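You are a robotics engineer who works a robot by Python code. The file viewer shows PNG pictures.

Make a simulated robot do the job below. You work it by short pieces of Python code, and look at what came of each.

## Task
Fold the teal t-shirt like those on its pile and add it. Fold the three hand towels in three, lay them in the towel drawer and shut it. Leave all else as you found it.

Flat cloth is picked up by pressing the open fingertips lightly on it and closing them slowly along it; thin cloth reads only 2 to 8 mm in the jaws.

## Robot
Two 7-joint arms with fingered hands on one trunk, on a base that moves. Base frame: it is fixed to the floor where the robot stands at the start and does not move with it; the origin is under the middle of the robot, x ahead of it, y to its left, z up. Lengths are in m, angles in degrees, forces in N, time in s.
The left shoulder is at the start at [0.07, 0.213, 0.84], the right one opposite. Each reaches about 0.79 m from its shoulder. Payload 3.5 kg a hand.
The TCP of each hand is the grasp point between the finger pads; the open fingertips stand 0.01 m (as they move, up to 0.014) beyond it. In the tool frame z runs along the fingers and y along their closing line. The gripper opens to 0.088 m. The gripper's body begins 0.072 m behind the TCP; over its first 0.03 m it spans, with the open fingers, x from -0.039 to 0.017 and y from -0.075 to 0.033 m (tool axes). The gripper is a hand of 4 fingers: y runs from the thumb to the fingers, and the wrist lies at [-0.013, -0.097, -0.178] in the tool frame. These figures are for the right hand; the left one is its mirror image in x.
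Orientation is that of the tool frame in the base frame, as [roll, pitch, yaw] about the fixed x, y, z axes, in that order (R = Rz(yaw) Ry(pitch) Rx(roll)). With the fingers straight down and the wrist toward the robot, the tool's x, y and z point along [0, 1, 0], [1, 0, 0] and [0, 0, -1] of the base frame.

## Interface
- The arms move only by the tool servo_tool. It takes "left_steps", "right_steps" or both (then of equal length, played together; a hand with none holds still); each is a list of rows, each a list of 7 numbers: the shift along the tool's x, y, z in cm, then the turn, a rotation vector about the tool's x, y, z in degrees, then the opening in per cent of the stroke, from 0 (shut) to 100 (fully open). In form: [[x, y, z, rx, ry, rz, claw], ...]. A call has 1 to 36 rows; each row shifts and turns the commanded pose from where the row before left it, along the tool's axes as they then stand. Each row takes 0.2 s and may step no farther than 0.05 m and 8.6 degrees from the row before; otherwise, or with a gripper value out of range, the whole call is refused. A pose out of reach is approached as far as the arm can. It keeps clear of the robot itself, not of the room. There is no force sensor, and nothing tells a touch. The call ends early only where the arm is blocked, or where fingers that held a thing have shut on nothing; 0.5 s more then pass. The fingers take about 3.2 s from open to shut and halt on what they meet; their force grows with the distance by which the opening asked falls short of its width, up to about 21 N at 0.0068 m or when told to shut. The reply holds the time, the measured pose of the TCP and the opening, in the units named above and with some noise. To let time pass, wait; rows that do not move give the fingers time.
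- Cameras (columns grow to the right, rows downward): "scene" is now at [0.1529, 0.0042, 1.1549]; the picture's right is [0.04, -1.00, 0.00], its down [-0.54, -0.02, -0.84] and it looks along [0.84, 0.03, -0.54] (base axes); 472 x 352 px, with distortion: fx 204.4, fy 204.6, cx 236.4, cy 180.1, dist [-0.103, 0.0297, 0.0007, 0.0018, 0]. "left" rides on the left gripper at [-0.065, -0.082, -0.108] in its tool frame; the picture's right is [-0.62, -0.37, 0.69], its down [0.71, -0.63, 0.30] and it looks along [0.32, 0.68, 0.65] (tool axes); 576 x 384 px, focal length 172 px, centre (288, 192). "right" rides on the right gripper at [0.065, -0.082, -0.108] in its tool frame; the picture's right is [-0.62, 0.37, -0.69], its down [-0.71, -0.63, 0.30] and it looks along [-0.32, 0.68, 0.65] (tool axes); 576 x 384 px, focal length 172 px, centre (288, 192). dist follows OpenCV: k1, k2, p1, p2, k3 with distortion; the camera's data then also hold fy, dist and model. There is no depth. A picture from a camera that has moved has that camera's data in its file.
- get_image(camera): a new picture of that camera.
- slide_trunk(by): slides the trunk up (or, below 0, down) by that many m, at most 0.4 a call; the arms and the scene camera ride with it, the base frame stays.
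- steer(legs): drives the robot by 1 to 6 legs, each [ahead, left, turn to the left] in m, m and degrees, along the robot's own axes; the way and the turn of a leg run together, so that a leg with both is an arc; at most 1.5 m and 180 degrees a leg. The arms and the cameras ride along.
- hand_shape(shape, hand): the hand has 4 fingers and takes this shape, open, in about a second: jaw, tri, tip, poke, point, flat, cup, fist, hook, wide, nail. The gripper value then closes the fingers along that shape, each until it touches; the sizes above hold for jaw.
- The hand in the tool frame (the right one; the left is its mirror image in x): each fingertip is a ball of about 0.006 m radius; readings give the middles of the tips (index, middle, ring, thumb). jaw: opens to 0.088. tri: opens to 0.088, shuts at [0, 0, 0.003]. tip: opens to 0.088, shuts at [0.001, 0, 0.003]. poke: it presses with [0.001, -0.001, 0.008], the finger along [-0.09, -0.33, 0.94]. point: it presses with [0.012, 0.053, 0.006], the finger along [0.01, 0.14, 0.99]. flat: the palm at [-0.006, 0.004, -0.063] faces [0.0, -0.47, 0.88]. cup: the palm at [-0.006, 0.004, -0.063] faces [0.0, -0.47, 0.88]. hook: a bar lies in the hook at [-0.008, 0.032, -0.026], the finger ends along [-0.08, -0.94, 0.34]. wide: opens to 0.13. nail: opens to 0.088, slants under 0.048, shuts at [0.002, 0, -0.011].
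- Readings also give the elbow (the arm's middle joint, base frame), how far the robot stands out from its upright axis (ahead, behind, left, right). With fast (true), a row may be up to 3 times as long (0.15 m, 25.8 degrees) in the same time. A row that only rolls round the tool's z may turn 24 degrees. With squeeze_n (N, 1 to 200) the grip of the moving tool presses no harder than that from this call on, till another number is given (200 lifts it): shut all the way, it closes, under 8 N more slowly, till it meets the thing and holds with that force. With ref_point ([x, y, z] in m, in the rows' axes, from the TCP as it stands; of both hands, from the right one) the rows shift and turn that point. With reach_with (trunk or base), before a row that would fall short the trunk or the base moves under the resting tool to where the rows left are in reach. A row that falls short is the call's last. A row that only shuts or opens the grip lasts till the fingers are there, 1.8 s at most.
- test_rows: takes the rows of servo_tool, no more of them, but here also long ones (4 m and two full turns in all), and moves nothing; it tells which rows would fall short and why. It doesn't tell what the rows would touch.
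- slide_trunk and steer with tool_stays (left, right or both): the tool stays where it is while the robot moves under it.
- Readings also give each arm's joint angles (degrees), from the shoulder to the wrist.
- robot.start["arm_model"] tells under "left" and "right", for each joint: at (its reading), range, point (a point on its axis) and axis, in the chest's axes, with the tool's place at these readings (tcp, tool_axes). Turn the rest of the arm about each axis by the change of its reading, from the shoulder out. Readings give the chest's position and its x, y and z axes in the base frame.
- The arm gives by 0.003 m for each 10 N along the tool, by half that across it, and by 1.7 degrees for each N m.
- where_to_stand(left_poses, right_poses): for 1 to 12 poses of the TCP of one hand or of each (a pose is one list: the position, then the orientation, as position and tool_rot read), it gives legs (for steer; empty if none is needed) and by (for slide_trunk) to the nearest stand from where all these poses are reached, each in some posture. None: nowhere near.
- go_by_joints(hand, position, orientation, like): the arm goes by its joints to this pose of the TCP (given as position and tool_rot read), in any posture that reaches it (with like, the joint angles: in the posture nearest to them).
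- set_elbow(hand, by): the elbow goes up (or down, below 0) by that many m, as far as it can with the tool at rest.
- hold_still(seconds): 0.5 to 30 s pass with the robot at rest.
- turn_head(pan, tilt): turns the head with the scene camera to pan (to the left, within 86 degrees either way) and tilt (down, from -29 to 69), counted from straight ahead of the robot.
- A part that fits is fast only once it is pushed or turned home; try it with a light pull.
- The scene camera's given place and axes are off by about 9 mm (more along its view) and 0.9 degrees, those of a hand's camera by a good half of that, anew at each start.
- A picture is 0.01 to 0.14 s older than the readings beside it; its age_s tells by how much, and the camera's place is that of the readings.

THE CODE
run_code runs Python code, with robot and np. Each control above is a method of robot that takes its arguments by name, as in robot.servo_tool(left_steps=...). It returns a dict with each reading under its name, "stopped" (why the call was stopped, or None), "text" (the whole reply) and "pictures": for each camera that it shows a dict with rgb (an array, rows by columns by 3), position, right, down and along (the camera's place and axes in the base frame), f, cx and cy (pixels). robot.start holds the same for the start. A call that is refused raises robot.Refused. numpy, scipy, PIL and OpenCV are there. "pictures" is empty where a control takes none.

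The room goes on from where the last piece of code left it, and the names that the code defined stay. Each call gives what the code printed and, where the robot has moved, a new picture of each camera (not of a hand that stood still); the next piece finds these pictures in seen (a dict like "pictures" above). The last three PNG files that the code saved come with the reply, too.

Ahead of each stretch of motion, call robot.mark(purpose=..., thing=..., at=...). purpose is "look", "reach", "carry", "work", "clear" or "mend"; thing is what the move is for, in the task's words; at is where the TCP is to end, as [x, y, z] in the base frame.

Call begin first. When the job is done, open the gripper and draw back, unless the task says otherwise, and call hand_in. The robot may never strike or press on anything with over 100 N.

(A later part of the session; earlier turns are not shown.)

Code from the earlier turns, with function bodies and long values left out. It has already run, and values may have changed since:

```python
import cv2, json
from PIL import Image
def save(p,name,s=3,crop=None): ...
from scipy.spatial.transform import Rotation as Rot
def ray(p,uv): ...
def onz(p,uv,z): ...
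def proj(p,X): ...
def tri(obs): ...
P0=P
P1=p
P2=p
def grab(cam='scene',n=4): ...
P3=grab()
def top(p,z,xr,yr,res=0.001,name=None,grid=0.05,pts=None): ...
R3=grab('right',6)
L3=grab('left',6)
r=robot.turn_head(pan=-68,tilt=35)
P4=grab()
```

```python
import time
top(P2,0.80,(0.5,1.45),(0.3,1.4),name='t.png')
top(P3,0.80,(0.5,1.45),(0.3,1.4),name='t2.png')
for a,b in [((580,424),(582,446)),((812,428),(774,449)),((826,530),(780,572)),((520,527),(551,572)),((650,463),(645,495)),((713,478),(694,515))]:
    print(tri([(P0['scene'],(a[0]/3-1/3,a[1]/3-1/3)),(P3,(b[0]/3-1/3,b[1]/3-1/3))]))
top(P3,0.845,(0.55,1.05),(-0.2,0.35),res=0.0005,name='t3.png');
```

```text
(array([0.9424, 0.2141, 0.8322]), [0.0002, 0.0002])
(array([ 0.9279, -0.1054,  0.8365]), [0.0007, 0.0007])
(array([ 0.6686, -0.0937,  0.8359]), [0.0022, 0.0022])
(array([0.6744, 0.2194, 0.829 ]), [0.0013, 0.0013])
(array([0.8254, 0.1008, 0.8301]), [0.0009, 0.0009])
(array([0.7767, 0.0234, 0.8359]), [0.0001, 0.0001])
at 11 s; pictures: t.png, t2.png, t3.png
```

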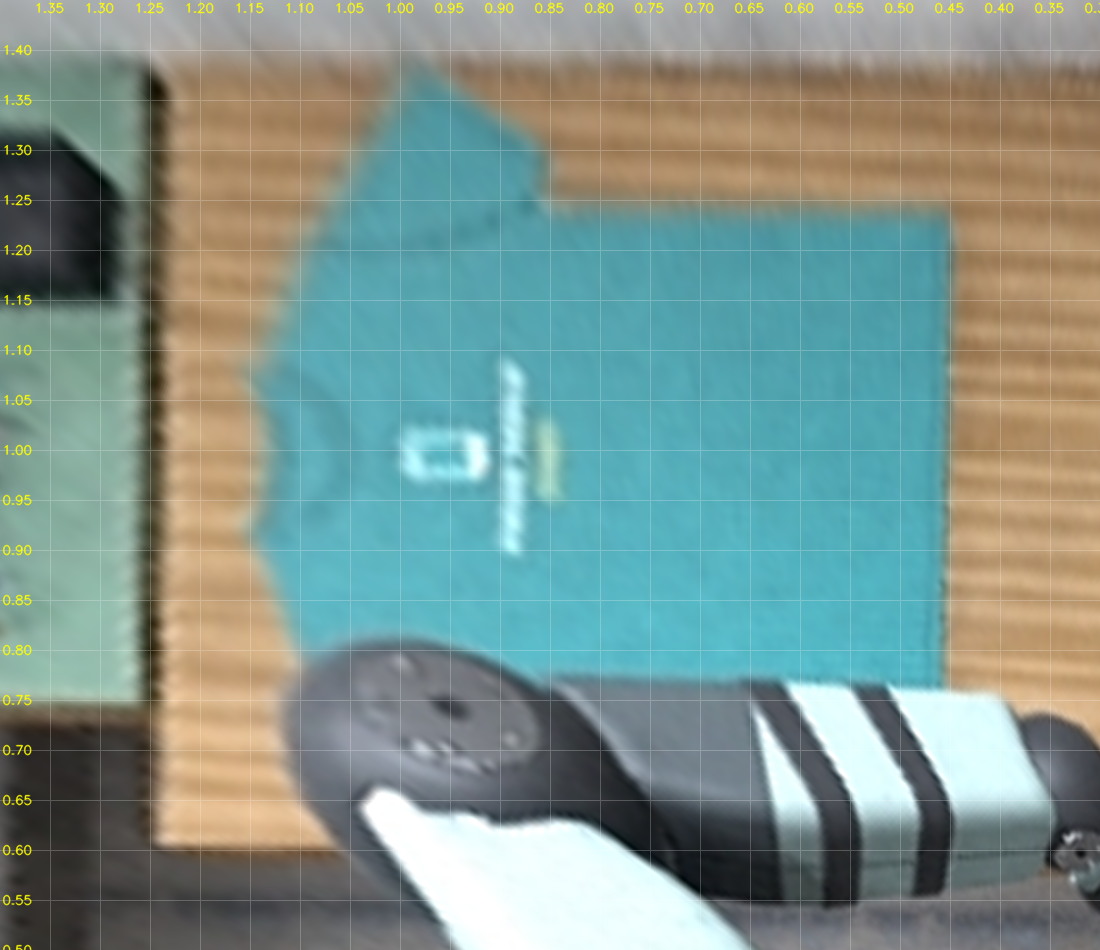

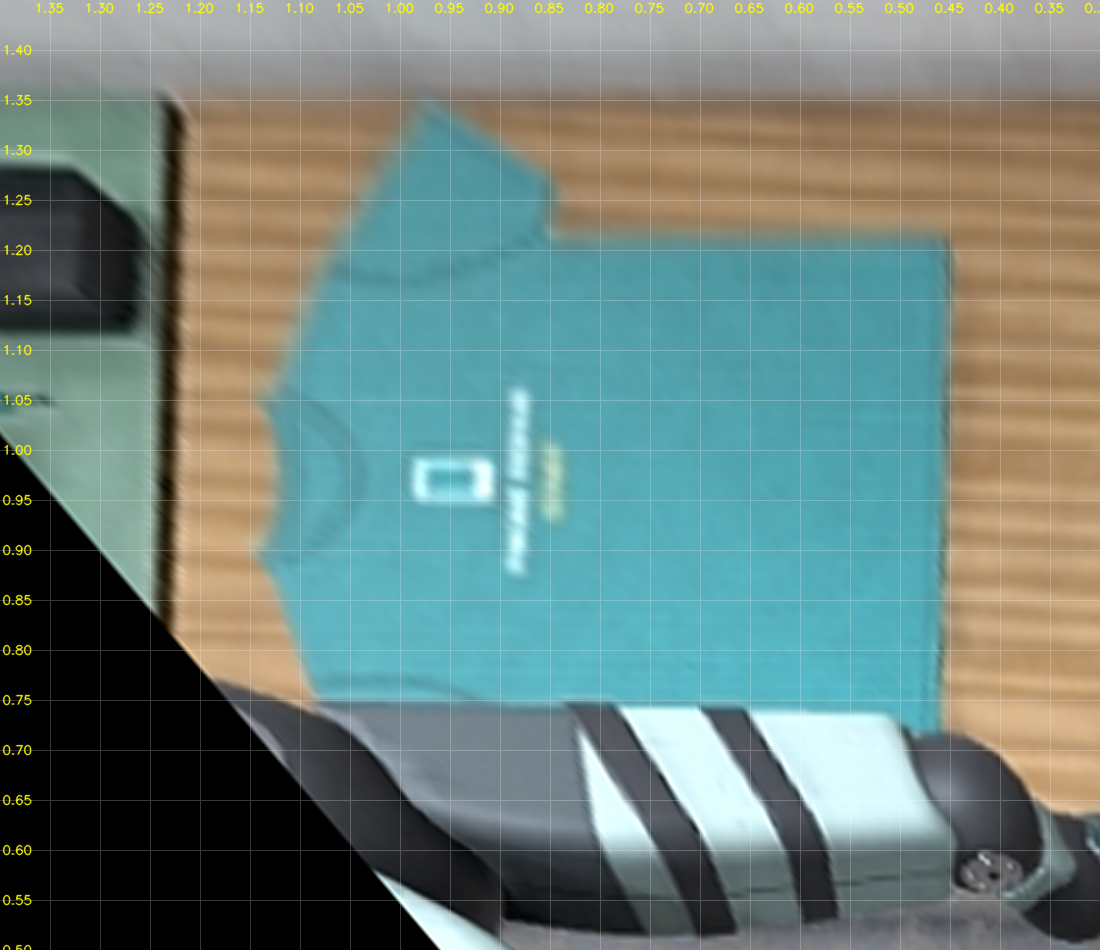

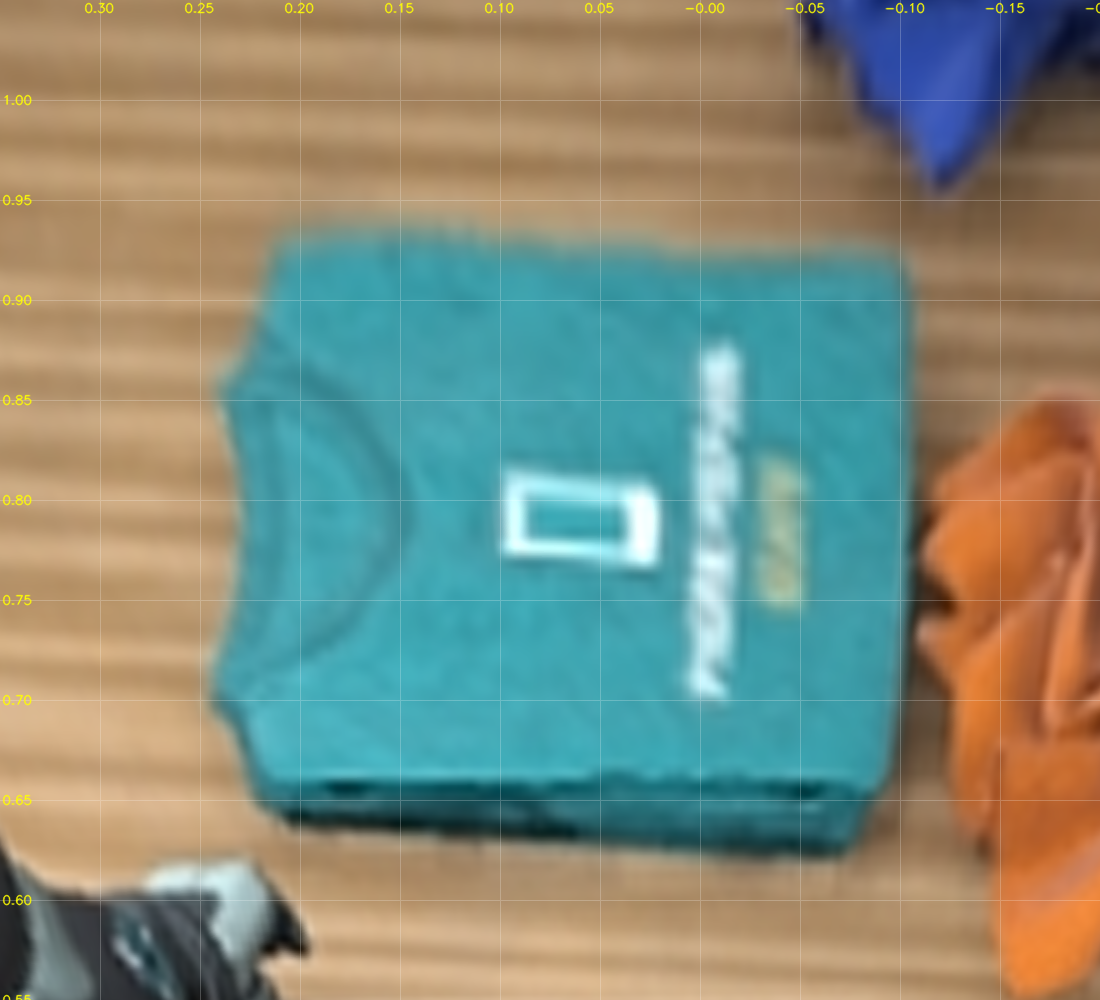

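```python
from scipy.optimize import least_squares
sift=cv2.SIFT_create(contrastThreshold=0.01)
def feats(p,s=3):
    g=cv2.cvtColor(cv2.resize(p['rgb'],None,fx=s,fy=s,interpolation=cv2.INTER_CUBIC),cv2.COLOR_RGB2GRAY)
    k,d=sift.detectAndCompute(g,None)
    return (np.array([q.pt for q in k])+0.5)/s-0.5,d
def corr(p,x):
    q=dict(p); R=np.stack([p['right'],p['down'],p['along']],1)
    R2=R@Rot.from_rotvec(x[:3]).as_matrix()
    q['position']=np.array(p['position'])+R@x[3:6]; q['right'],q['down'],q['along']=R2.T
    return q
def warp_to(pa,pb,plane=None):
    # picture of pb as seen from pa, via a plane (n,d) or infinity
    h,w=pa['rgb'].shape[:2]
    U,V=np.meshgrid(np.arange(w),np.arange(h)); d=ray(pa,np.stack([U.ravel(),V.ravel()],1)); o=np.array(pa['position'])
    if plane is None: X=o+d*1.5
    else:
        n,c=plane; t=(c-o@n)/(d@n); t[t<0]=50; X=o+d*t[:,None]
    uv=proj(pb,X).astype(np.float32)
    return uv.reshape(h,w,2)
def match(pa,pb,plane=None,tol=8):
    uv=warp_to(pa,pb,plane)
    wb=cv2.remap(pb['rgb'],uv[...,0],uv[...,1],cv2.INTER_CUBIC)
    ka,da=feats(pa); kb,db=feats({'rgb':wb})
    m=cv2.BFMatcher().knnMatch(da,db,k=2); A=[];B=[]
    for a,b in m:
        if a.distance<0.75*b.distance and np.linalg.norm(ka[a.queryIdx]-kb[a.trainIdx])<tol:
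            q=kb[a.trainIdx]; u=cv2.getRectSubPix(np.ascontiguousarray(uv[...,0]),(1,1),tuple(map(float,q)))[0,0]; v=cv2.getRectSubPix(np.ascontiguousarray(uv[...,1]),(1,1),tuple(map(float,q)))[0,0]
            if 3<u<pb['rgb'].shape[1]-4 and 3<v<pb['rgb'].shape[0]-4: A.append(ka[a.queryIdx]);B.append((u,v))
    return np.array(A),np.array(B)
Z=np.array([0,0,1.]);Xa=np.array([1.,0,0])
S0=P0['scene']
pairs=[]
for a,b,pl in [(S0,P1,None),(P3,P2,None),(P3,P4,None),(S0,P3,(Z,0.8)),(S0,P3,(Xa,1.38)),(S0,P3,(Z,0.0)),(P1,P2,(Z,0.8)),(P1,P2,(Xa,1.38)),(S0,P2,(Z,0.8)),(S0,P2,(Xa,1.38))]:
    A,B=match(a,b,pl); print(len(A)); 
    if len(A): pairs.append((a,b,A,B))
def epi(pa,pb,A,B):
    da=ray(pa,A);db=ray(pb,B);t=np.array(pb['position'])-np.array(pa['position']);t/=np.linalg.norm(t)
    n=np.cross(t,da+db);n/=np.linalg.norm(n,axis=1,keepdims=True)
    return ((da-db)*n).sum(1)*204
def res(x):
    r=[epi(corr(a,x),corr(b,x),A,B) for a,b,A,B in pairs]
    return np.concatenate(r+[x[:3]/np.radians(0.6)*0.3,x[3:]/0.006*0.3])
s=least_squares(res,np.zeros(6),loss='soft_l1',f_scale=0.3,x_scale=0.01)
print(np.degrees(s.x[:3]),s.x[3:],np.median(abs(res(np.zeros(6)))),np.median(abs(s.fun)))
print(np.sqrt(np.diag(np.linalg.inv(s.jac.T@s.jac)))*0.3*np.array([57.3]*3+[1]*3))
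xs=s.x
```

```text
227
209
62
27
109
287
60
65
31
58
[ 0.0503 -0.2351  0.6534] [ 0.0004 -0.0011  0.0087] 1.6450531676329758 0.11368975659955587
[0.0263 0.0234 0.0211 0.0004 0.0009 0.0005]
at 11 s; pictures: none, as the robot has not moved
```

```python
CAL={'scene':xs,'left':np.zeros(6),'right':np.zeros(6)}
grab0=grab
def grab(cam='scene',n=4):
    p=grab0(cam,n); q=corr(p,CAL[cam]); q['raw']=p; return q
c0,c1,c2,c3=[corr(p,xs) for p in (S0,P1,P2,P3)]
for i in (3,6,8):
    a,b,A,B=pairs[i]; a=corr(a,xs);b=corr(b,xs)
    X=np.array([tri([(a,u),(b,v)])[0] for u,v in zip(A,B)])
    m=(X[:,0]>0.58)&(X[:,0]<1.36)&(abs(X[:,2]-0.8)<0.06)
    print(X[m][np.argsort(X[m][:,2])].round(3).tolist())
for a,b in [((488,384),(489,376)),((925,367),(881,340)),((925,618),(848,641)),((996,748),(897,704)),((767,677),(737,671)),((660,651),(662,659))]:
    print(tri([(c0,(a[0]/3-1/3,a[1]/3-1/3)),(c3,(b[0]/3-1/3,b[1]/3-1/3))]))
t2=top(c2,0.80,(0.5,1.45),(0.3,1.4)); t3=top(c3,0.80,(0.5,1.45),(0.3,1.4))
Image.fromarray(cv2.addWeighted(t2,.5,t3,.5,0)).save('t.png')
t0=top(c0,0.80,(0.5,1.45),(-0.5,0.9)); t3=top(c3,0.80,(0.5,1.45),(-0.5,0.9))
Image.fromarray(cv2.addWeighted(t0,.5,t3,.5,0)).save('t2.png')
```

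```text
[[0.635, 0.037, 0.794], [0.874, -0.38, 0.795], [0.666, -0.289, 0.796], [1.148, -0.427, 0.796], [0.672, 0.213, 0.798], [0.69, -0.286, 0.799], [0.78, -0.113, 0.816], [0.823, 0.21, 0.823], [0.976, -0.324, 0.823], [1.036, -0.128, 0.823], [0.803, -0.004, 0.824], [0.849, -0.022, 0.826], [0.761, -0.021, 0.826], [0.83, -0.013, 0.827], [0.805, -0.02, 0.828], [0.806, 0.032, 0.828], [0.806, 0.032, 0.828], [0.751, -0.002, 0.83], [0.742, 0.011, 0.83], [0.902, -0.005, 0.83], [0.808, 0.086, 0.831], [0.728, -0.007, 0.832], [0.804, 0.013, 0.832], [0.712, -0.041, 0.832], [0.995, 0.1, 0.833], [0.707, -0.173, 0.834], [0.81, 0.111, 0.835]]
[[0.591, 0.176, 0.791], [0.59, 0.178, 0.792], [0.654, -0.037, 0.794], [1.244, 0.333, 0.794], [1.244, 0.326, 0.794], [1.273, 0.056, 0.795], [1.232, 0.054, 0.795], [0.642, 0.142, 0.796], [1.258, 0.281, 0.797], [0.59, 0.166, 0.797], [1.024, 0.282, 0.798], [0.621, -0.007, 0.798], [0.62, -0.01, 0.798], [1.22, 0.202, 0.799], [1.143, 0.343, 0.799], [0.642, 0.16, 0.8], [0.834, 2.488, 0.801], [0.61, 2.346, 0.806], [0.814, -0.006, 0.825], [0.809, 0.043, 0.827], [0.809, 0.043, 0.827], [0.809, 0.032, 0.827], [0.777, -0.009, 0.827], [0.948, 2.247, 0.827], [0.839, -0.004, 0.829], [0.848, 0.001, 0.829], [0.782, 0.059, 0.83], [0.81, 0.088, 0.83], [0.768, 0.008, 0.83], [0.847, -0.006, 0.83], [0.87, -0.01, 0.83], [0.744, 0.01, 0.83], [0.75, -0.009, 0.83], [0.872, -0.006, 0.83], [0.746, -0.0, 0.83], [0.863, -0.006, 0.83], [0.783, 0.087, 0.831], [0.808, 0.014, 0.831], [0.797, 0.022, 0.832], [0.878, 0.012, 0.832]]
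[[0.633, 0.122, 0.785], [0.928, 0.344, 0.79], [0.614, -0.042, 0.791], [0.689, 0.112, 0.8], [1.115, 0.104, 0.801], [0.81, -0.057, 0.823], [0.783, 0.017, 0.824], [0.81, 0.044, 0.826], [0.833, -0.013, 0.826], [0.85, -0.022, 0.826], [0.873, 0.1, 0.826], [0.808, -0.02, 0.826], [0.808, 0.032, 0.827], [0.808, 0.032, 0.827], [0.762, 0.007, 0.828], [0.759, -0.021, 0.828], [0.78, -0.04, 0.828], [0.775, -0.007, 0.829], [0.744, 0.01, 0.829], [0.752, -0.002, 0.829], [0.81, 0.013, 0.829], [0.81, 0.087, 0.829], [0.857, -0.015, 0.83], [0.875, -0.023, 0.83], [0.846, -0.014, 0.83], [0.902, -0.006, 0.83], [0.73, -0.006, 0.831], [1.033, -0.091, 0.833], [0.808, 0.109, 0.837], [1.054, -0.093, 0.844], [1.04, -0.044, 0.845]]
(array([1.2113, 0.4466, 0.8049]), [0.001, 0.001])
(array([ 1.3472, -0.3726,  0.793 ]), [0.0003, 0.0003])
(array([ 0.5868, -0.1744,  0.7939]), [0.0034, 0.0034])
(array([ 0.5808, -0.2799,  0.6205]), [0.0012, 0.0012])
(array([ 0.5855, -0.0322,  0.7205]), [0.0006, 0.0006])
(array([0.5887, 0.0707, 0.7495]), [0.0, 0.0])
at 11 s; pictures: t.png, t2.png
```

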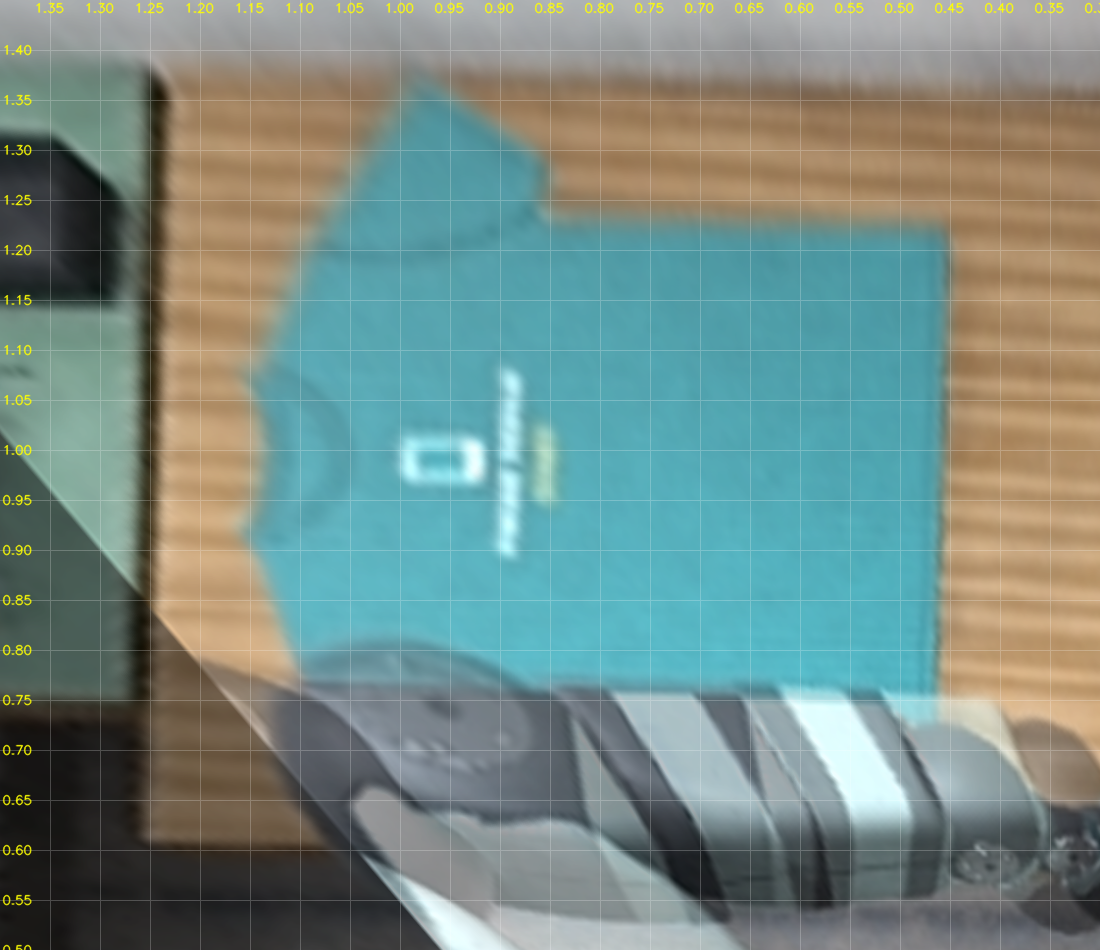

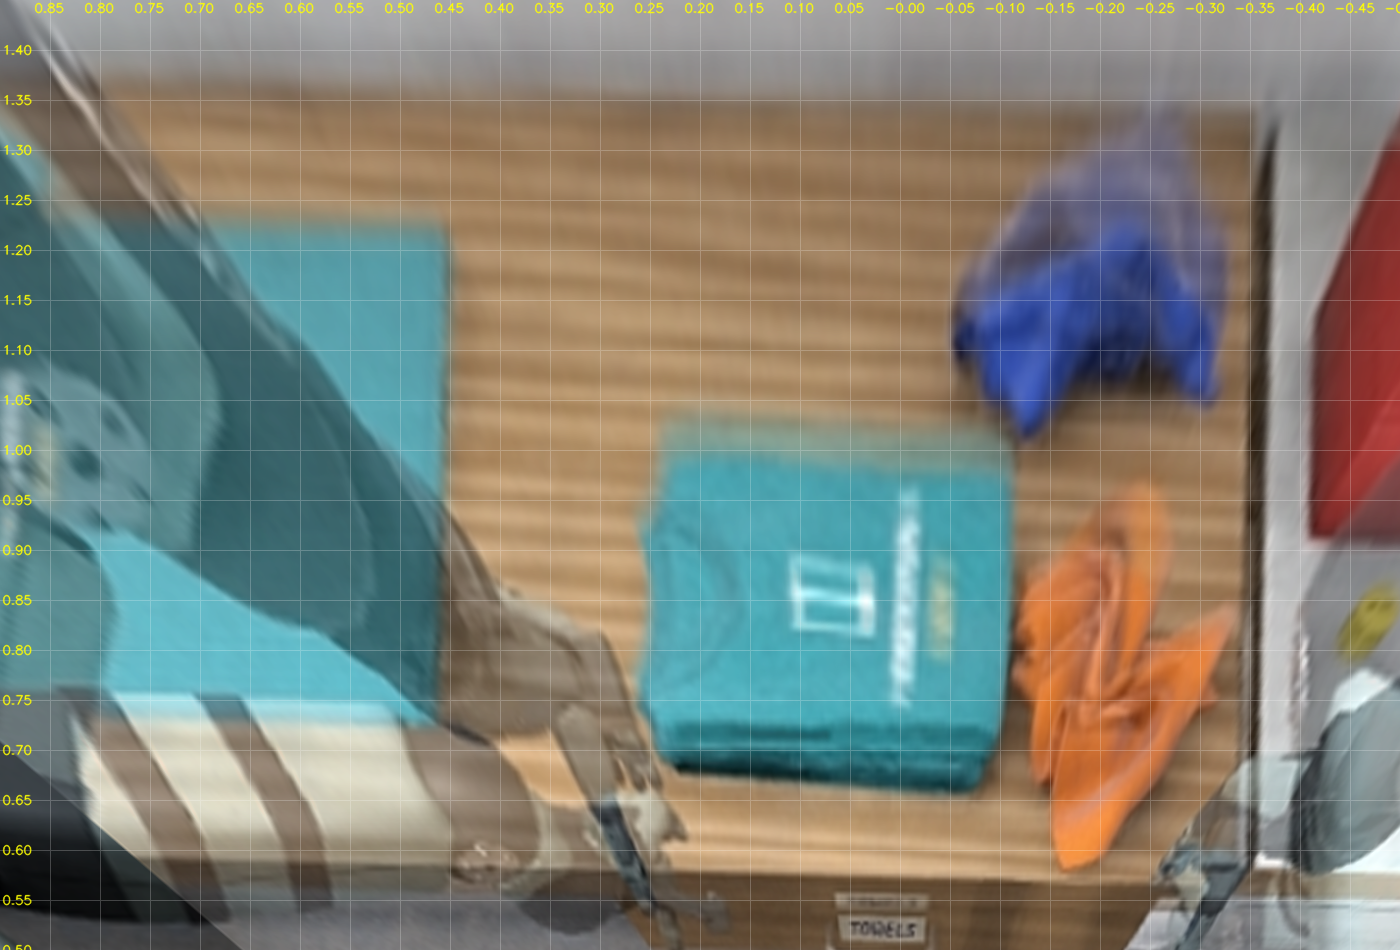

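```python
from scipy.spatial.transform import Slerp
ZT=0.797
ST={'r':r}
def upd(r):
    ST['r']=r; return r
def RR(rpy): return Rot.from_euler('xyz',rpy,degrees=True)
R0=RR([180,0,90])
def ori(yaw=0,pitch=0,roll=0):
    # yaw about z; pitch>0: fingers lean forward (away from wrist); roll about the hand's forward axis
    return Rot.from_euler('z',yaw,degrees=True)*Rot.from_euler('y',-pitch,degrees=True)*Rot.from_euler('x',roll,degrees=True)*R0
def meas(h,r=None):
    r=r or ST['r']; return np.array(r[h+'_position']),RR(r[h+'_tool_rot'])
CMD={}; GR={'left':100.,'right':100.}
def sync(*hs):
    for h in (hs or ('left','right')): CMD[h]=meas(h)
sync()
def plan(ways,step=0.03,rstep=6.0,start=None):
    # ways: list of dict(left=(pos,R,grip), right=..., n=rows, step=...) ; None keeps the value
    hs=[h for h in ('left','right') if any(h in w for w in ways)]
    cur={h:(CMD[h][0].copy(),CMD[h][1],GR[h]) for h in hs} if start is None else dict(start)
    seq={h:[cur[h]] for h in hs}
    for w in ways:
        tg={}
        for h in hs:
            t=list(w.get(h,(None,None,None)))+[None]*3
            tg[h]=(cur[h][0] if t[0] is None else np.array(t[0],float),cur[h][1] if t[1] is None else t[1],cur[h][2] if t[2] is None else float(t[2]))
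        n=max([1]+[int(np.ceil(max(np.linalg.norm(tg[h][0]-cur[h][0])/w.get('step',step),np.degrees((cur[h][1].inv()*tg[h][1]).magnitude())/w.get('rstep',rstep))-1e-6)) for h in hs])
        n=max(n,w.get('n',1))
        for h in hs:
            rv=(cur[h][1].inv()*tg[h][1]).as_rotvec()
            for i in range(1,n+1):
                f=i/n; seq[h].append((cur[h][0]+(tg[h][0]-cur[h][0])*f,cur[h][1]*Rot.from_rotvec(rv*f),cur[h][2]+(tg[h][2]-cur[h][2])*f))
        cur=tg
    return seq
def torows(s):
    return [[*map(float,a[1].inv().apply(b[0]-a[0])*100),*map(float,(a[1].inv()*b[1]).as_rotvec(degrees=True)),float(np.clip(b[2],0,100))] for a,b in zip(s[:-1],s[1:])]
def brief(r=None):
    r=r or ST['r']
    for h in ('left','right'):
        print(h,r[h+'_position'],r[h+'_tool_rot'],'w',r[h+'_gripper_width'],'err mm',((np.array(r[h+'_position'])-CMD[h][0])*1000).round(1),'q',r[h+'_joint angles'],'elb',r[h+'_elbow'])
    print('t',r['time'],'base',r['robot x, y, heading'],'chest',r['chest position'],'stopped',r['stopped'])
def go(ways,step=0.03,rstep=6.0,quiet=False,**kw):
    seq=plan(ways,step,rstep); n=len(next(iter(seq.values())))-1
    k=int(np.ceil(n/36)); cuts=np.linspace(0,n,k+1).round().astype(int)
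    for a,b in zip(cuts[:-1],cuts[1:]):
        r=upd(getattr(robot,'servo_tool')(**{h+'_steps':torows(s[a:b+1]) for h,s in seq.items()},**kw))
        for h,s in seq.items(): CMD[h]=s[b][:2]; GR[h]=s[b][2]
        bad=r['stopped'] or any(np.linalg.norm(meas(h)[0]-CMD[h][0])>0.02 for h in seq)
        if bad:
            print('!!',r['text'][:700]); brief(); sync(*seq.keys()); return r
    if not quiet: brief()
    return r
def test(ways):
    seq=plan(ways,0.15,30)
    t=robot.test_rows(**{h+'_steps':torows(s) for h,s in seq.items()}); print(t['text']); return t
AM=robot.start['arm_model']
def fk(h,q):
    m=AM[h]; R=np.eye(3); t=np.zeros(3); pts=[]
    for i in range(7):
        a=np.array(m['axis'][i]);p=np.array(m['point'][i]); pts.append(R@p+t)
        Ri=Rot.from_rotvec(a/np.linalg.norm(a)*np.radians(q[i]-m['at'][i])).as_matrix()
        t=R@(p-Ri@p)+t; R=R@Ri
    return R@np.array(m['tcp'])+t,R@np.array(m['tool_axes']).T,np.array(pts)
def ik(h,pos,R,stand,q0=None,w=0.0004):
    # stand=(x,y,heading,chest z)
    Rb=Rot.from_euler('z',stand[2],degrees=True); p=Rb.inv().apply(np.array(pos)-[stand[0],stand[1],stand[3]]); Rt=(Rb.inv()*R).as_matrix()
    lo,hi=np.array(AM[h]['range']).T; q0=np.clip(np.array(ST['r'][h+'_joint angles'] if q0 is None else q0,float),lo+2.1,hi-2.1)
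    def f(q):
        a,b,_=fk(h,q); return np.concatenate([(a-p),Rot.from_matrix(Rt.T@b).as_rotvec()*0.2,(q-q0)*w/57])
    s=least_squares(f,q0,bounds=(lo+2,hi-2))
    return s.x.round(0),round(float(np.linalg.norm(s.fun[:6])),4),(Rb.apply(fk(h,s.x)[2][3])+[stand[0],stand[1],stand[3]]).round(2)
for st in [(0.28,0.78,-1.2,1.197),(0.30,0.78,-1.2,1.12)]:
    print(st); q=None
    for x,z in [(0.85,0.81),(0.97,1.08),(0.67,0.81),(0.95,0.81),(0.68,1.08)]:
        o=ik('left',[x,1.08,z],ori(),st,q); q=o[0]; print(x,z,o)
```

```text
(0.28, 0.78, -1.2, 1.197)
0.85 0.81 (array([ 99.,  44.,  36.,  88.,  16.,  18., -47.]), 0.0, array([0.58, 1.18, 1.21]))
0.97 1.08 (array([122.,  26.,  36.,  57.,  38., -22., -45.]), 0.0, array([0.6 , 1.1 , 1.32]))
0.67 0.81 (array([111.,  66.,  15., 126.,   2.,  42., -65.]), 0.0, array([0.48, 1.26, 1.22]))
0.95 0.81 (array([ 90.,  27.,  35.,  52.,  14.,  -3., -41.]), 0.0, array([0.63, 1.1 , 1.17]))
0.68 1.08 (array([147.,  77.,  62., 138.,  82.,   4., -30.]), 0.0, array([0.42, 1.27, 1.26]))
(0.3, 0.78, -1.2, 1.12)
0.85 0.81 (array([112.,  52.,  38., 101.,  29.,  19., -47.]), 0.0, array([0.57, 1.21, 1.17]))
0.97 1.08 (array([131.,  26.,  37.,  57.,  46., -28., -48.]), 0.0, array([0.6 , 1.1 , 1.28]))
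0.67 0.81 (array([127.,  88.,  30., 139.,  42.,  41., -57.]), 0.0, array([0.41, 1.28, 1.11]))
0.95 0.81 (array([101.,  38.,  48.,  70.,  29.,   4., -50.]), 0.0, array([0.62, 1.15, 1.15]))
0.68 1.08 (array([168.,  69.,  52., 133.,  82., -12., -29.]), 0.0142, array([0.42, 1.26, 1.24]))
at 11 s; pictures: none, as the robot has not moved
```

```python
robot.mark(purpose='reach',thing='teal t-shirt',at=[0.75,1.09,0.96])
upd(robot.turn_head(pan=0,tilt=55)); sync()
go([dict(left=([0.47,0.32,0.96],ori(),70),right=([0.47,-0.32,0.96],ori(),70))])
r=upd(robot.steer(legs=[[0.26,0.79,-1.2]])); sync(); brief(); print(r['stands out'])
S=grab(); save(S,'s.png',3); top(S,ZT+0.002,(0.5,1.45),(0.25,1.35),name='t.png');
```

```text
left [0.4679, 0.3196, 0.9619] [179.9, -0.1, 90.2] w 0.0613 err mm [-2.1 -0.4  1.9] q [134.7, 69.0, 35.7, 123.1, 46.8, 21.3, -45.6] elb [0.173, 0.482, 1.2689]
right [0.4681, -0.3193, 0.9612] [179.8, 0.2, 90.1] w 0.063 err mm [-1.9  0.7  1.2] q [134.9, -1.2, -34.9, 123.4, -37.3, 19.8, -18.6] elb [0.2959, -0.223, 1.3919]
t 14.8 base [0.0012, -0.0017, -0.0] chest [0.0032, 0.0008, 1.1998] stopped None
left [0.7356, 1.1038, 0.9614] [-180.0, 0.0, 89.5] w 0.0616 err mm [0. 0. 0.] q [134.7, 68.9, 35.7, 123.1, 46.8, 21.3, -45.6] elb [0.4431, 1.269, 1.269]
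right [0.7289, 0.4642, 0.9614] [179.8, 0.2, 89.5] w 0.063 err mm [0. 0. 0.] q [134.9, -1.2, -35.0, 123.5, -37.3, 19.8, -18.7] elb [0.5581, 0.562, 1.3919]
t 19.8 base [0.2652, 0.789, -0.7] chest [0.2677, 0.7898, 1.1999] stopped None
[0.53, 0.26, 0.56, 0.39]
at 20 s; pictures: scene, right, left, s.png, t.png
```

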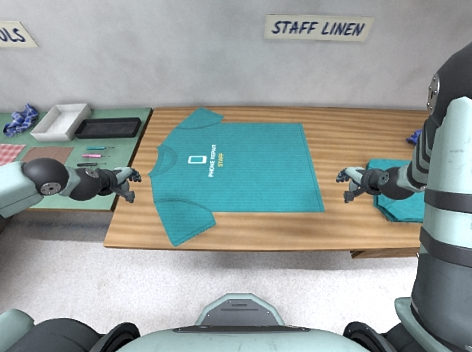

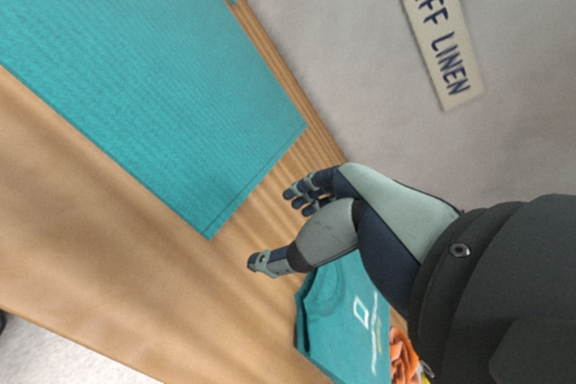

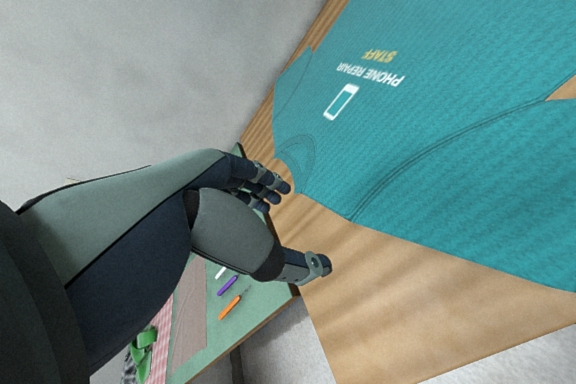

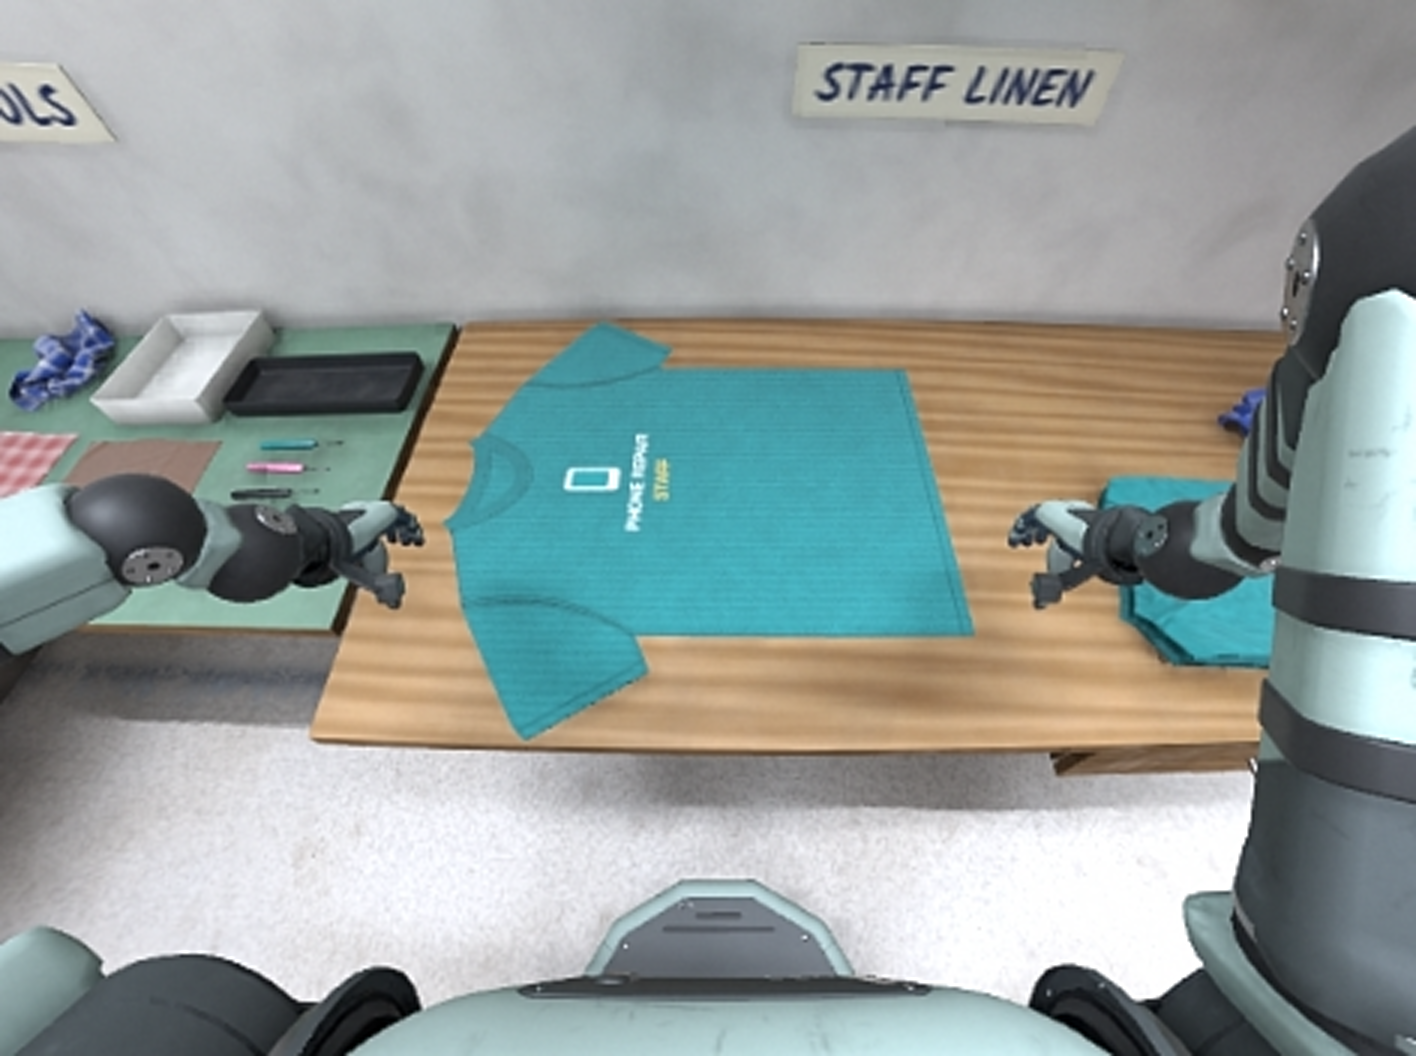

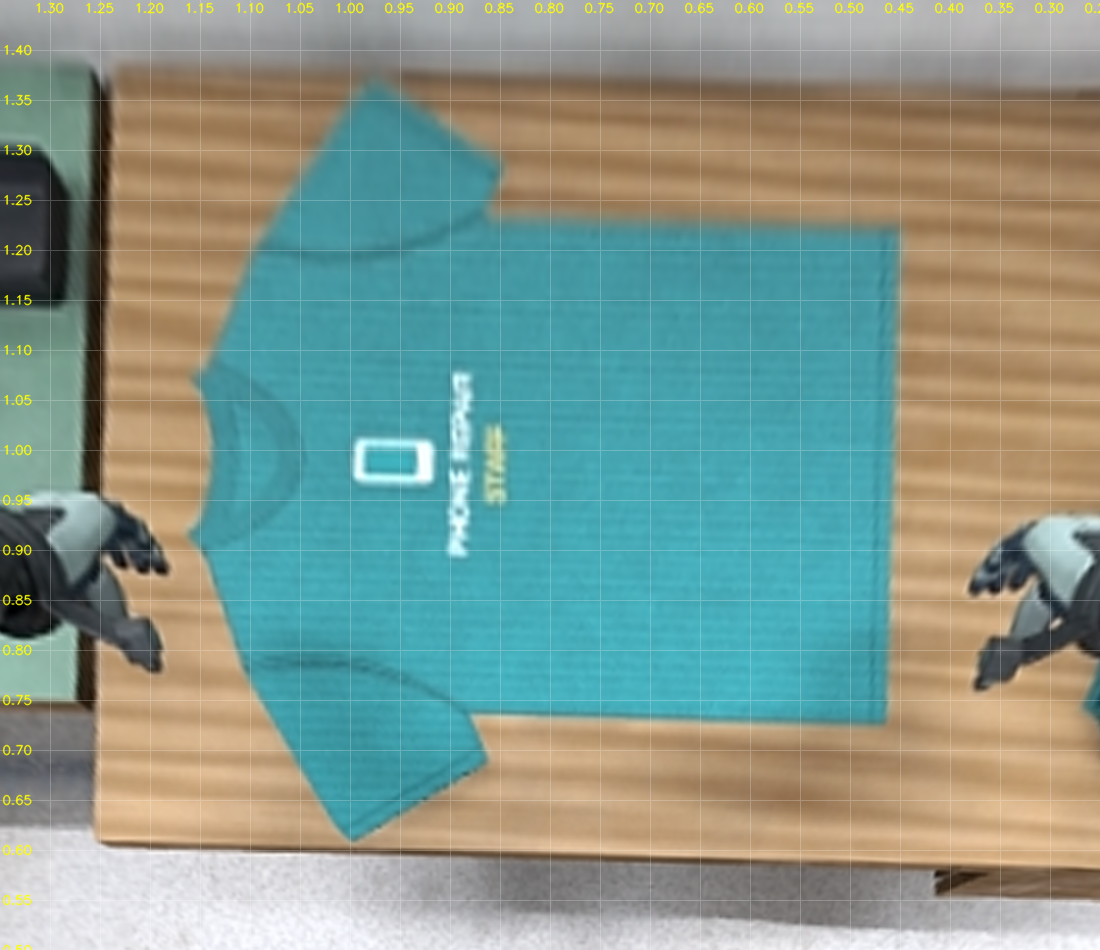

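```python
L5=grab('left',3);R5=grab('right',3);S5=S
robot.mark(purpose='reach',thing='teal t-shirt',at=[0.855,1.085,0.81])
upd(robot.set_elbow(hand='right',by=-0.12)); sync()
O=ori(-1.5)
go([dict(left=([0.84,1.087,0.87],O,70),right=([0.825,0.492,0.87],O,70)),
    dict(left=([0.855,1.085,0.835],O,70),right=([0.839,0.495,0.835],O,70),step=0.02),
    dict(left=([0.855,1.085,0.822],O,70),right=([0.839,0.495,0.822],O,70),step=0.007)])
print(ST['r']['left_fingertips'],ST['r']['right_fingertips'])
L6=grab('left',3);R6=grab('right',3);S6=grab()
save(L6,'l.png',2.5);save(R6,'r.png',2.5)
```

```text
left [0.8545, 1.0849, 0.8217] [-179.9, 0.1, 88.5] w 0.0616 err mm [-0.5 -0.1 -0.3] q [98.7, 42.3, 38.9, 84.4, 17.9, 14.9, -48.6] elb [0.57, 1.1831, 1.213]
right [0.8386, 0.4949, 0.8213] [179.8, -0.1, 88.1] w 0.063 err mm [-0.4 -0.1 -0.7] q [102.1, -9.4, -33.1, 87.5, -27.4, 22.7, 13.1] elb [0.6239, 0.6041, 1.238]
t 23.5 base [0.2652, 0.7891, -0.7] chest [0.2687, 0.7895, 1.2005] stopped None
[[-0.0046, 0.0355, 0.0041], [0.0093, 0.0369, 0.0032], [0.0232, 0.0365, -0.0001], [-0.0002, -0.0378, 0.0023]] [[0.0049, 0.0358, 0.0039], [-0.0091, 0.0371, 0.0032], [-0.0227, 0.037, 0.0], [0.0008, -0.037, 0.0028]]
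at 24 s; pictures: scene, right, left, l.png, r.png
```

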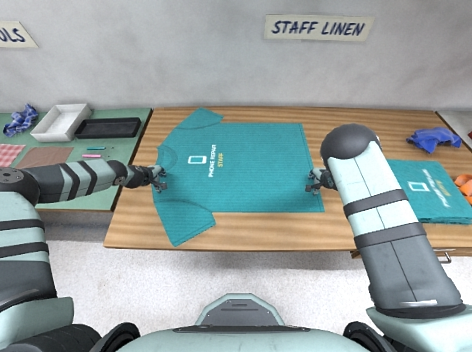

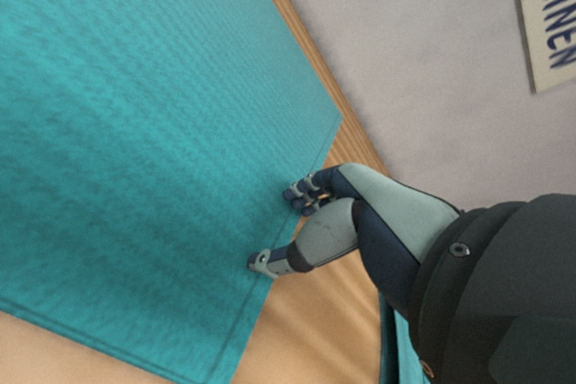

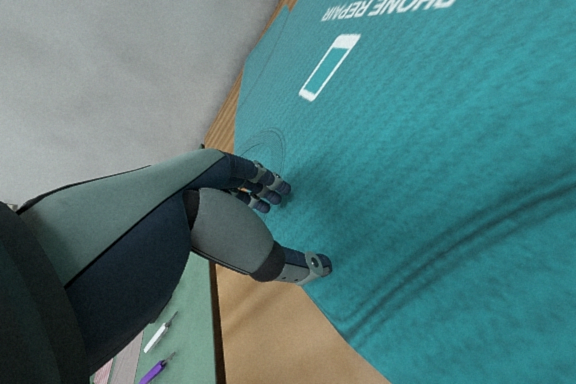

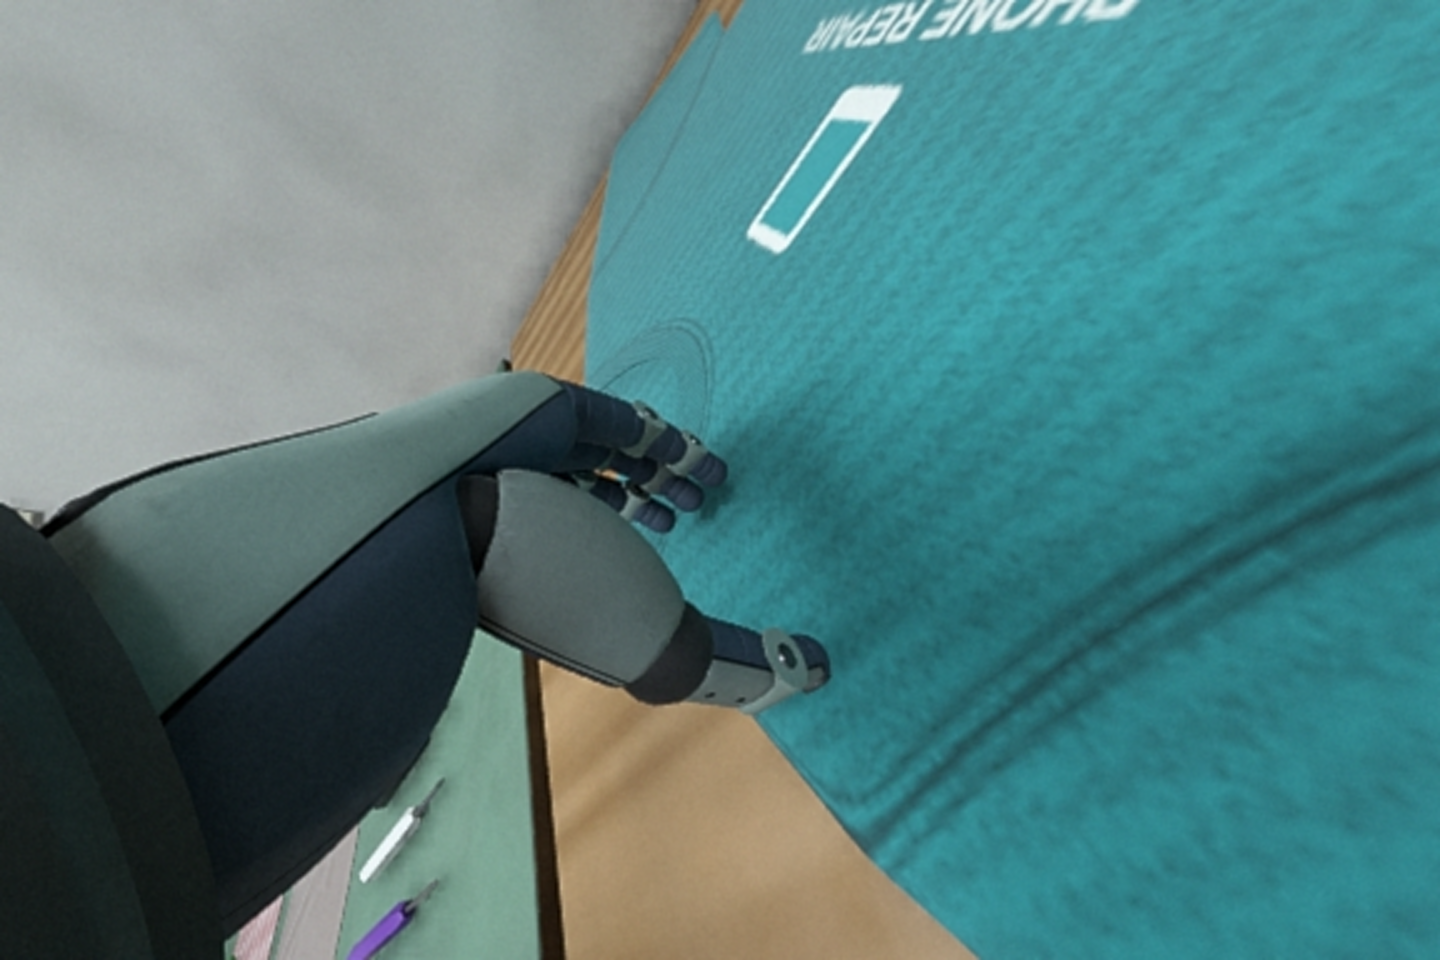

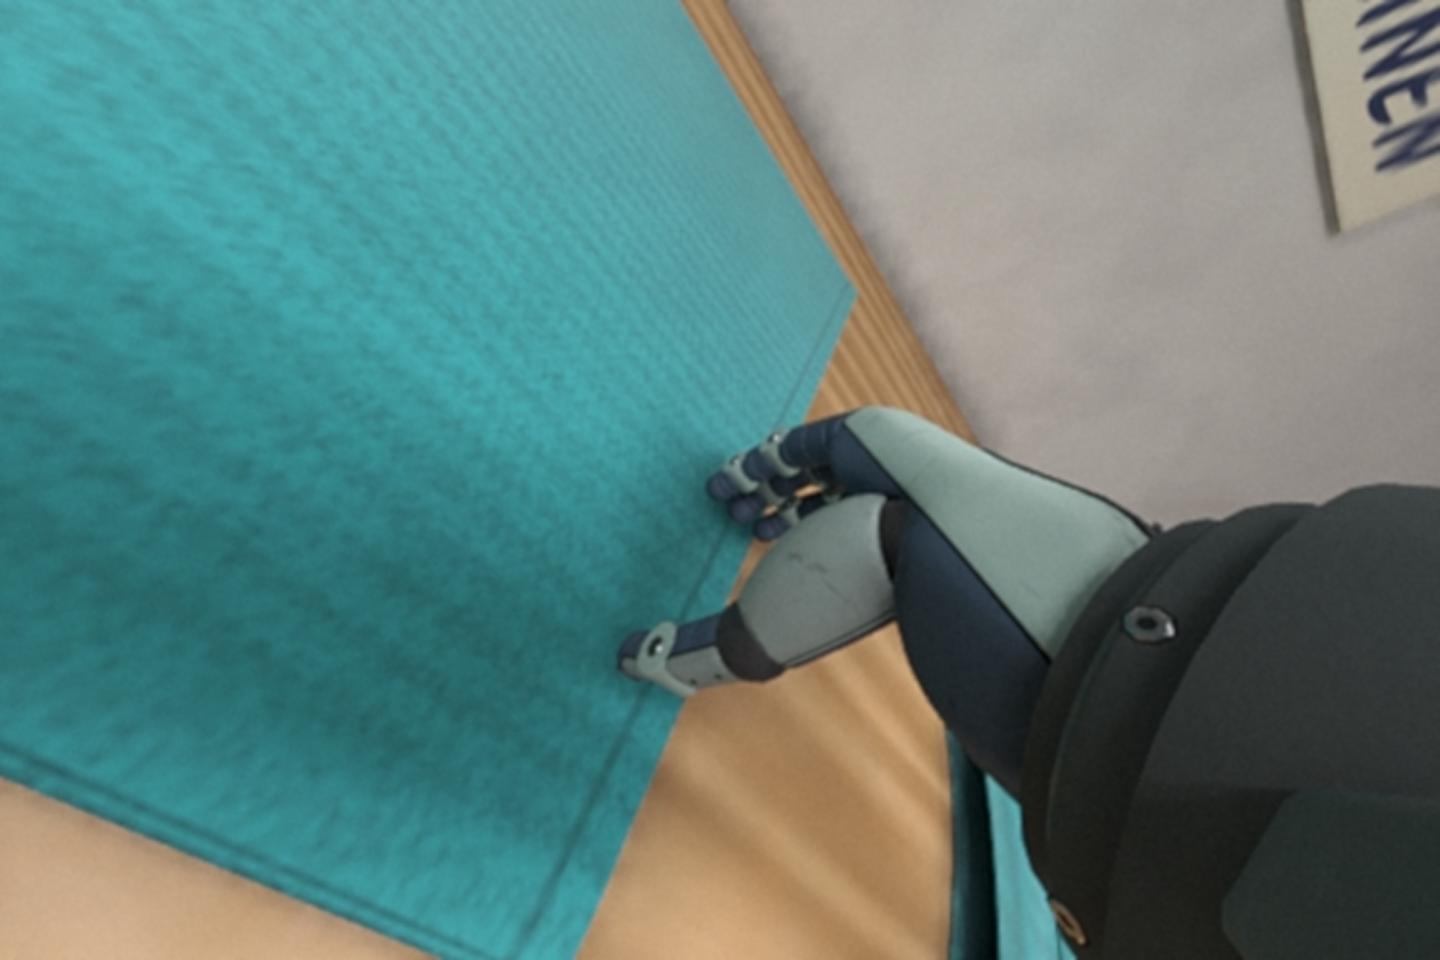

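```python
def tips(h,r=None):
    r=r or ST['r']; p,R=meas(h,r); return p+R.apply(np.array(r[h+'_fingertips']))
def state(hs=('left','right')):
    for h in hs:
        p,R=meas(h); print(h,'cmd z %.4f'%CMD[h][0][2],'err',((p-CMD[h][0])*1000).round(1),'rot',(CMD[h][1].inv()*R).as_rotvec(degrees=True).round(1),'tipz',tips(h)[:,2].round(4),'w',ST['r'][h+'_gripper_width'])
for z in (0.813,0.809,0.806):
    go([dict(left=([0.855,1.085,z],),right=([0.839,0.495,z],))],step=0.005,quiet=True); state()
    if min(meas(h)[0][2]-z for h in ('left','right'))>0.001: break
```

```text
left cmd z 0.8130 err [-0.2  0.   0. ] rot [ 0.  -0.1 -0. ] tipz [0.8089 0.8098 0.8131 0.8107] w 0.0616
right cmd z 0.8130 err [ 0.7 -0.7  0.5] rot [-0.4 -0.   0.4] tipz [0.8099 0.8115 0.8138 0.8104] w 0.063
left cmd z 0.8090 err [ 0.8 -0.4 -0.1] rot [ 0.  -0.1 -0. ] tipz [0.8048 0.8057 0.809  0.8066] w 0.0616
right cmd z 0.8090 err [ 1.2 -0.6  4. ] rot [-0.7 -0.1  0.4] tipz [0.8112 0.8113 0.8135 0.8092] w 0.0622
left cmd z 0.8060 err [ 0.7 -0.6  2. ] rot [-0.2 -0.1 -0.1] tipz [0.804  0.8049 0.8082 0.8056] w 0.0616
right cmd z 0.8060 err [ 1.9 -0.4  6.7] rot [-0.7 -0.1  0.3] tipz [0.8092 0.8096 0.8132 0.811 ] w 0.0577
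at 27 s; pictures: scene, right, left
```

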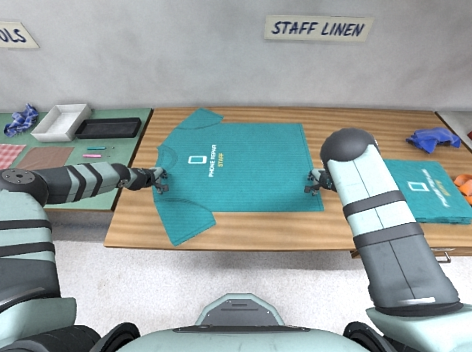

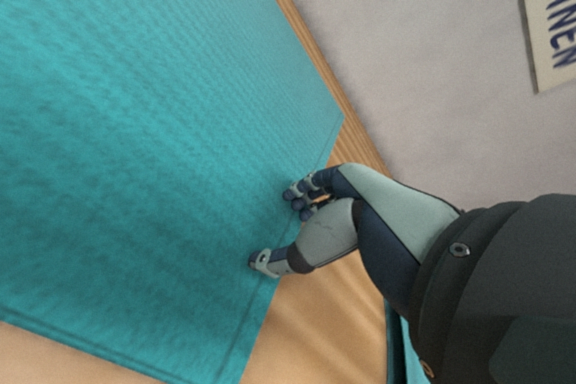

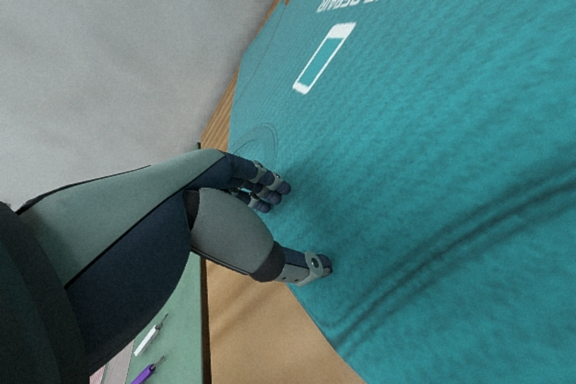

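```python
ZC={'left':0.8085,'right':0.8135}
robot.mark(purpose='work',thing='teal t-shirt',at=[0.855,1.085,0.806])
go([dict(right=([0.839,0.495,0.811],),left=(None,)),dict(left=(None,None,0),right=(None,None,0),n=12)],quiet=True); state(); brief()
def look(z=None,xr=(0.5,1.4),yr=(0.25,1.35),hands=False,res=0.001):
    global S,LL,RRr
    S=grab(); save(S,'s.png',3); top(S,ZT+0.004 if z is None else z,xr,yr,res=res,name='t.png')
    if hands:
        LL=grab('left',2);RRr=grab('right',2)
        Image.fromarray(cv2.resize(np.hstack([LL['rgb'],RRr['rgb']]),None,fx=1.6,fy=1.6,interpolation=cv2.INTER_CUBIC)).save('h.png')
look(hands=True)
```

```text
left cmd z 0.8060 err [ 1.9 -0.9  1.8] rot [-0.2 -0.1 -0. ] tipz [0.8044 0.8063 0.8078 0.8082] w 0.0106
right cmd z 0.8110 err [ 0.6 -1.1  1.7] rot [-0.5  0.1  0.4] tipz [0.8098 0.8107 0.8124 0.812 ] w 0.0095
left [0.8569, 1.0841, 0.8078] [179.8, 0.1, 88.5] w 0.0106 err mm [ 1.9 -0.9  1.8] q [96.0, 40.9, 38.7, 81.7, 15.7, 14.8, -48.7] elb [0.5741, 1.1779, 1.203]
right [0.8396, 0.4939, 0.8127] [179.5, -0.1, 88.1] w 0.0095 err mm [ 0.6 -1.1  1.7] q [100.6, -8.9, -32.6, 85.9, -26.5, 23.0, 13.3] elb [0.6259, 0.6019, 1.2312]
t 33.0 base [0.2652, 0.7891, -0.7] chest [0.2675, 0.7894, 1.2005] stopped None
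at 33 s; pictures: scene, right, left, s.png, t.png, h.png
```

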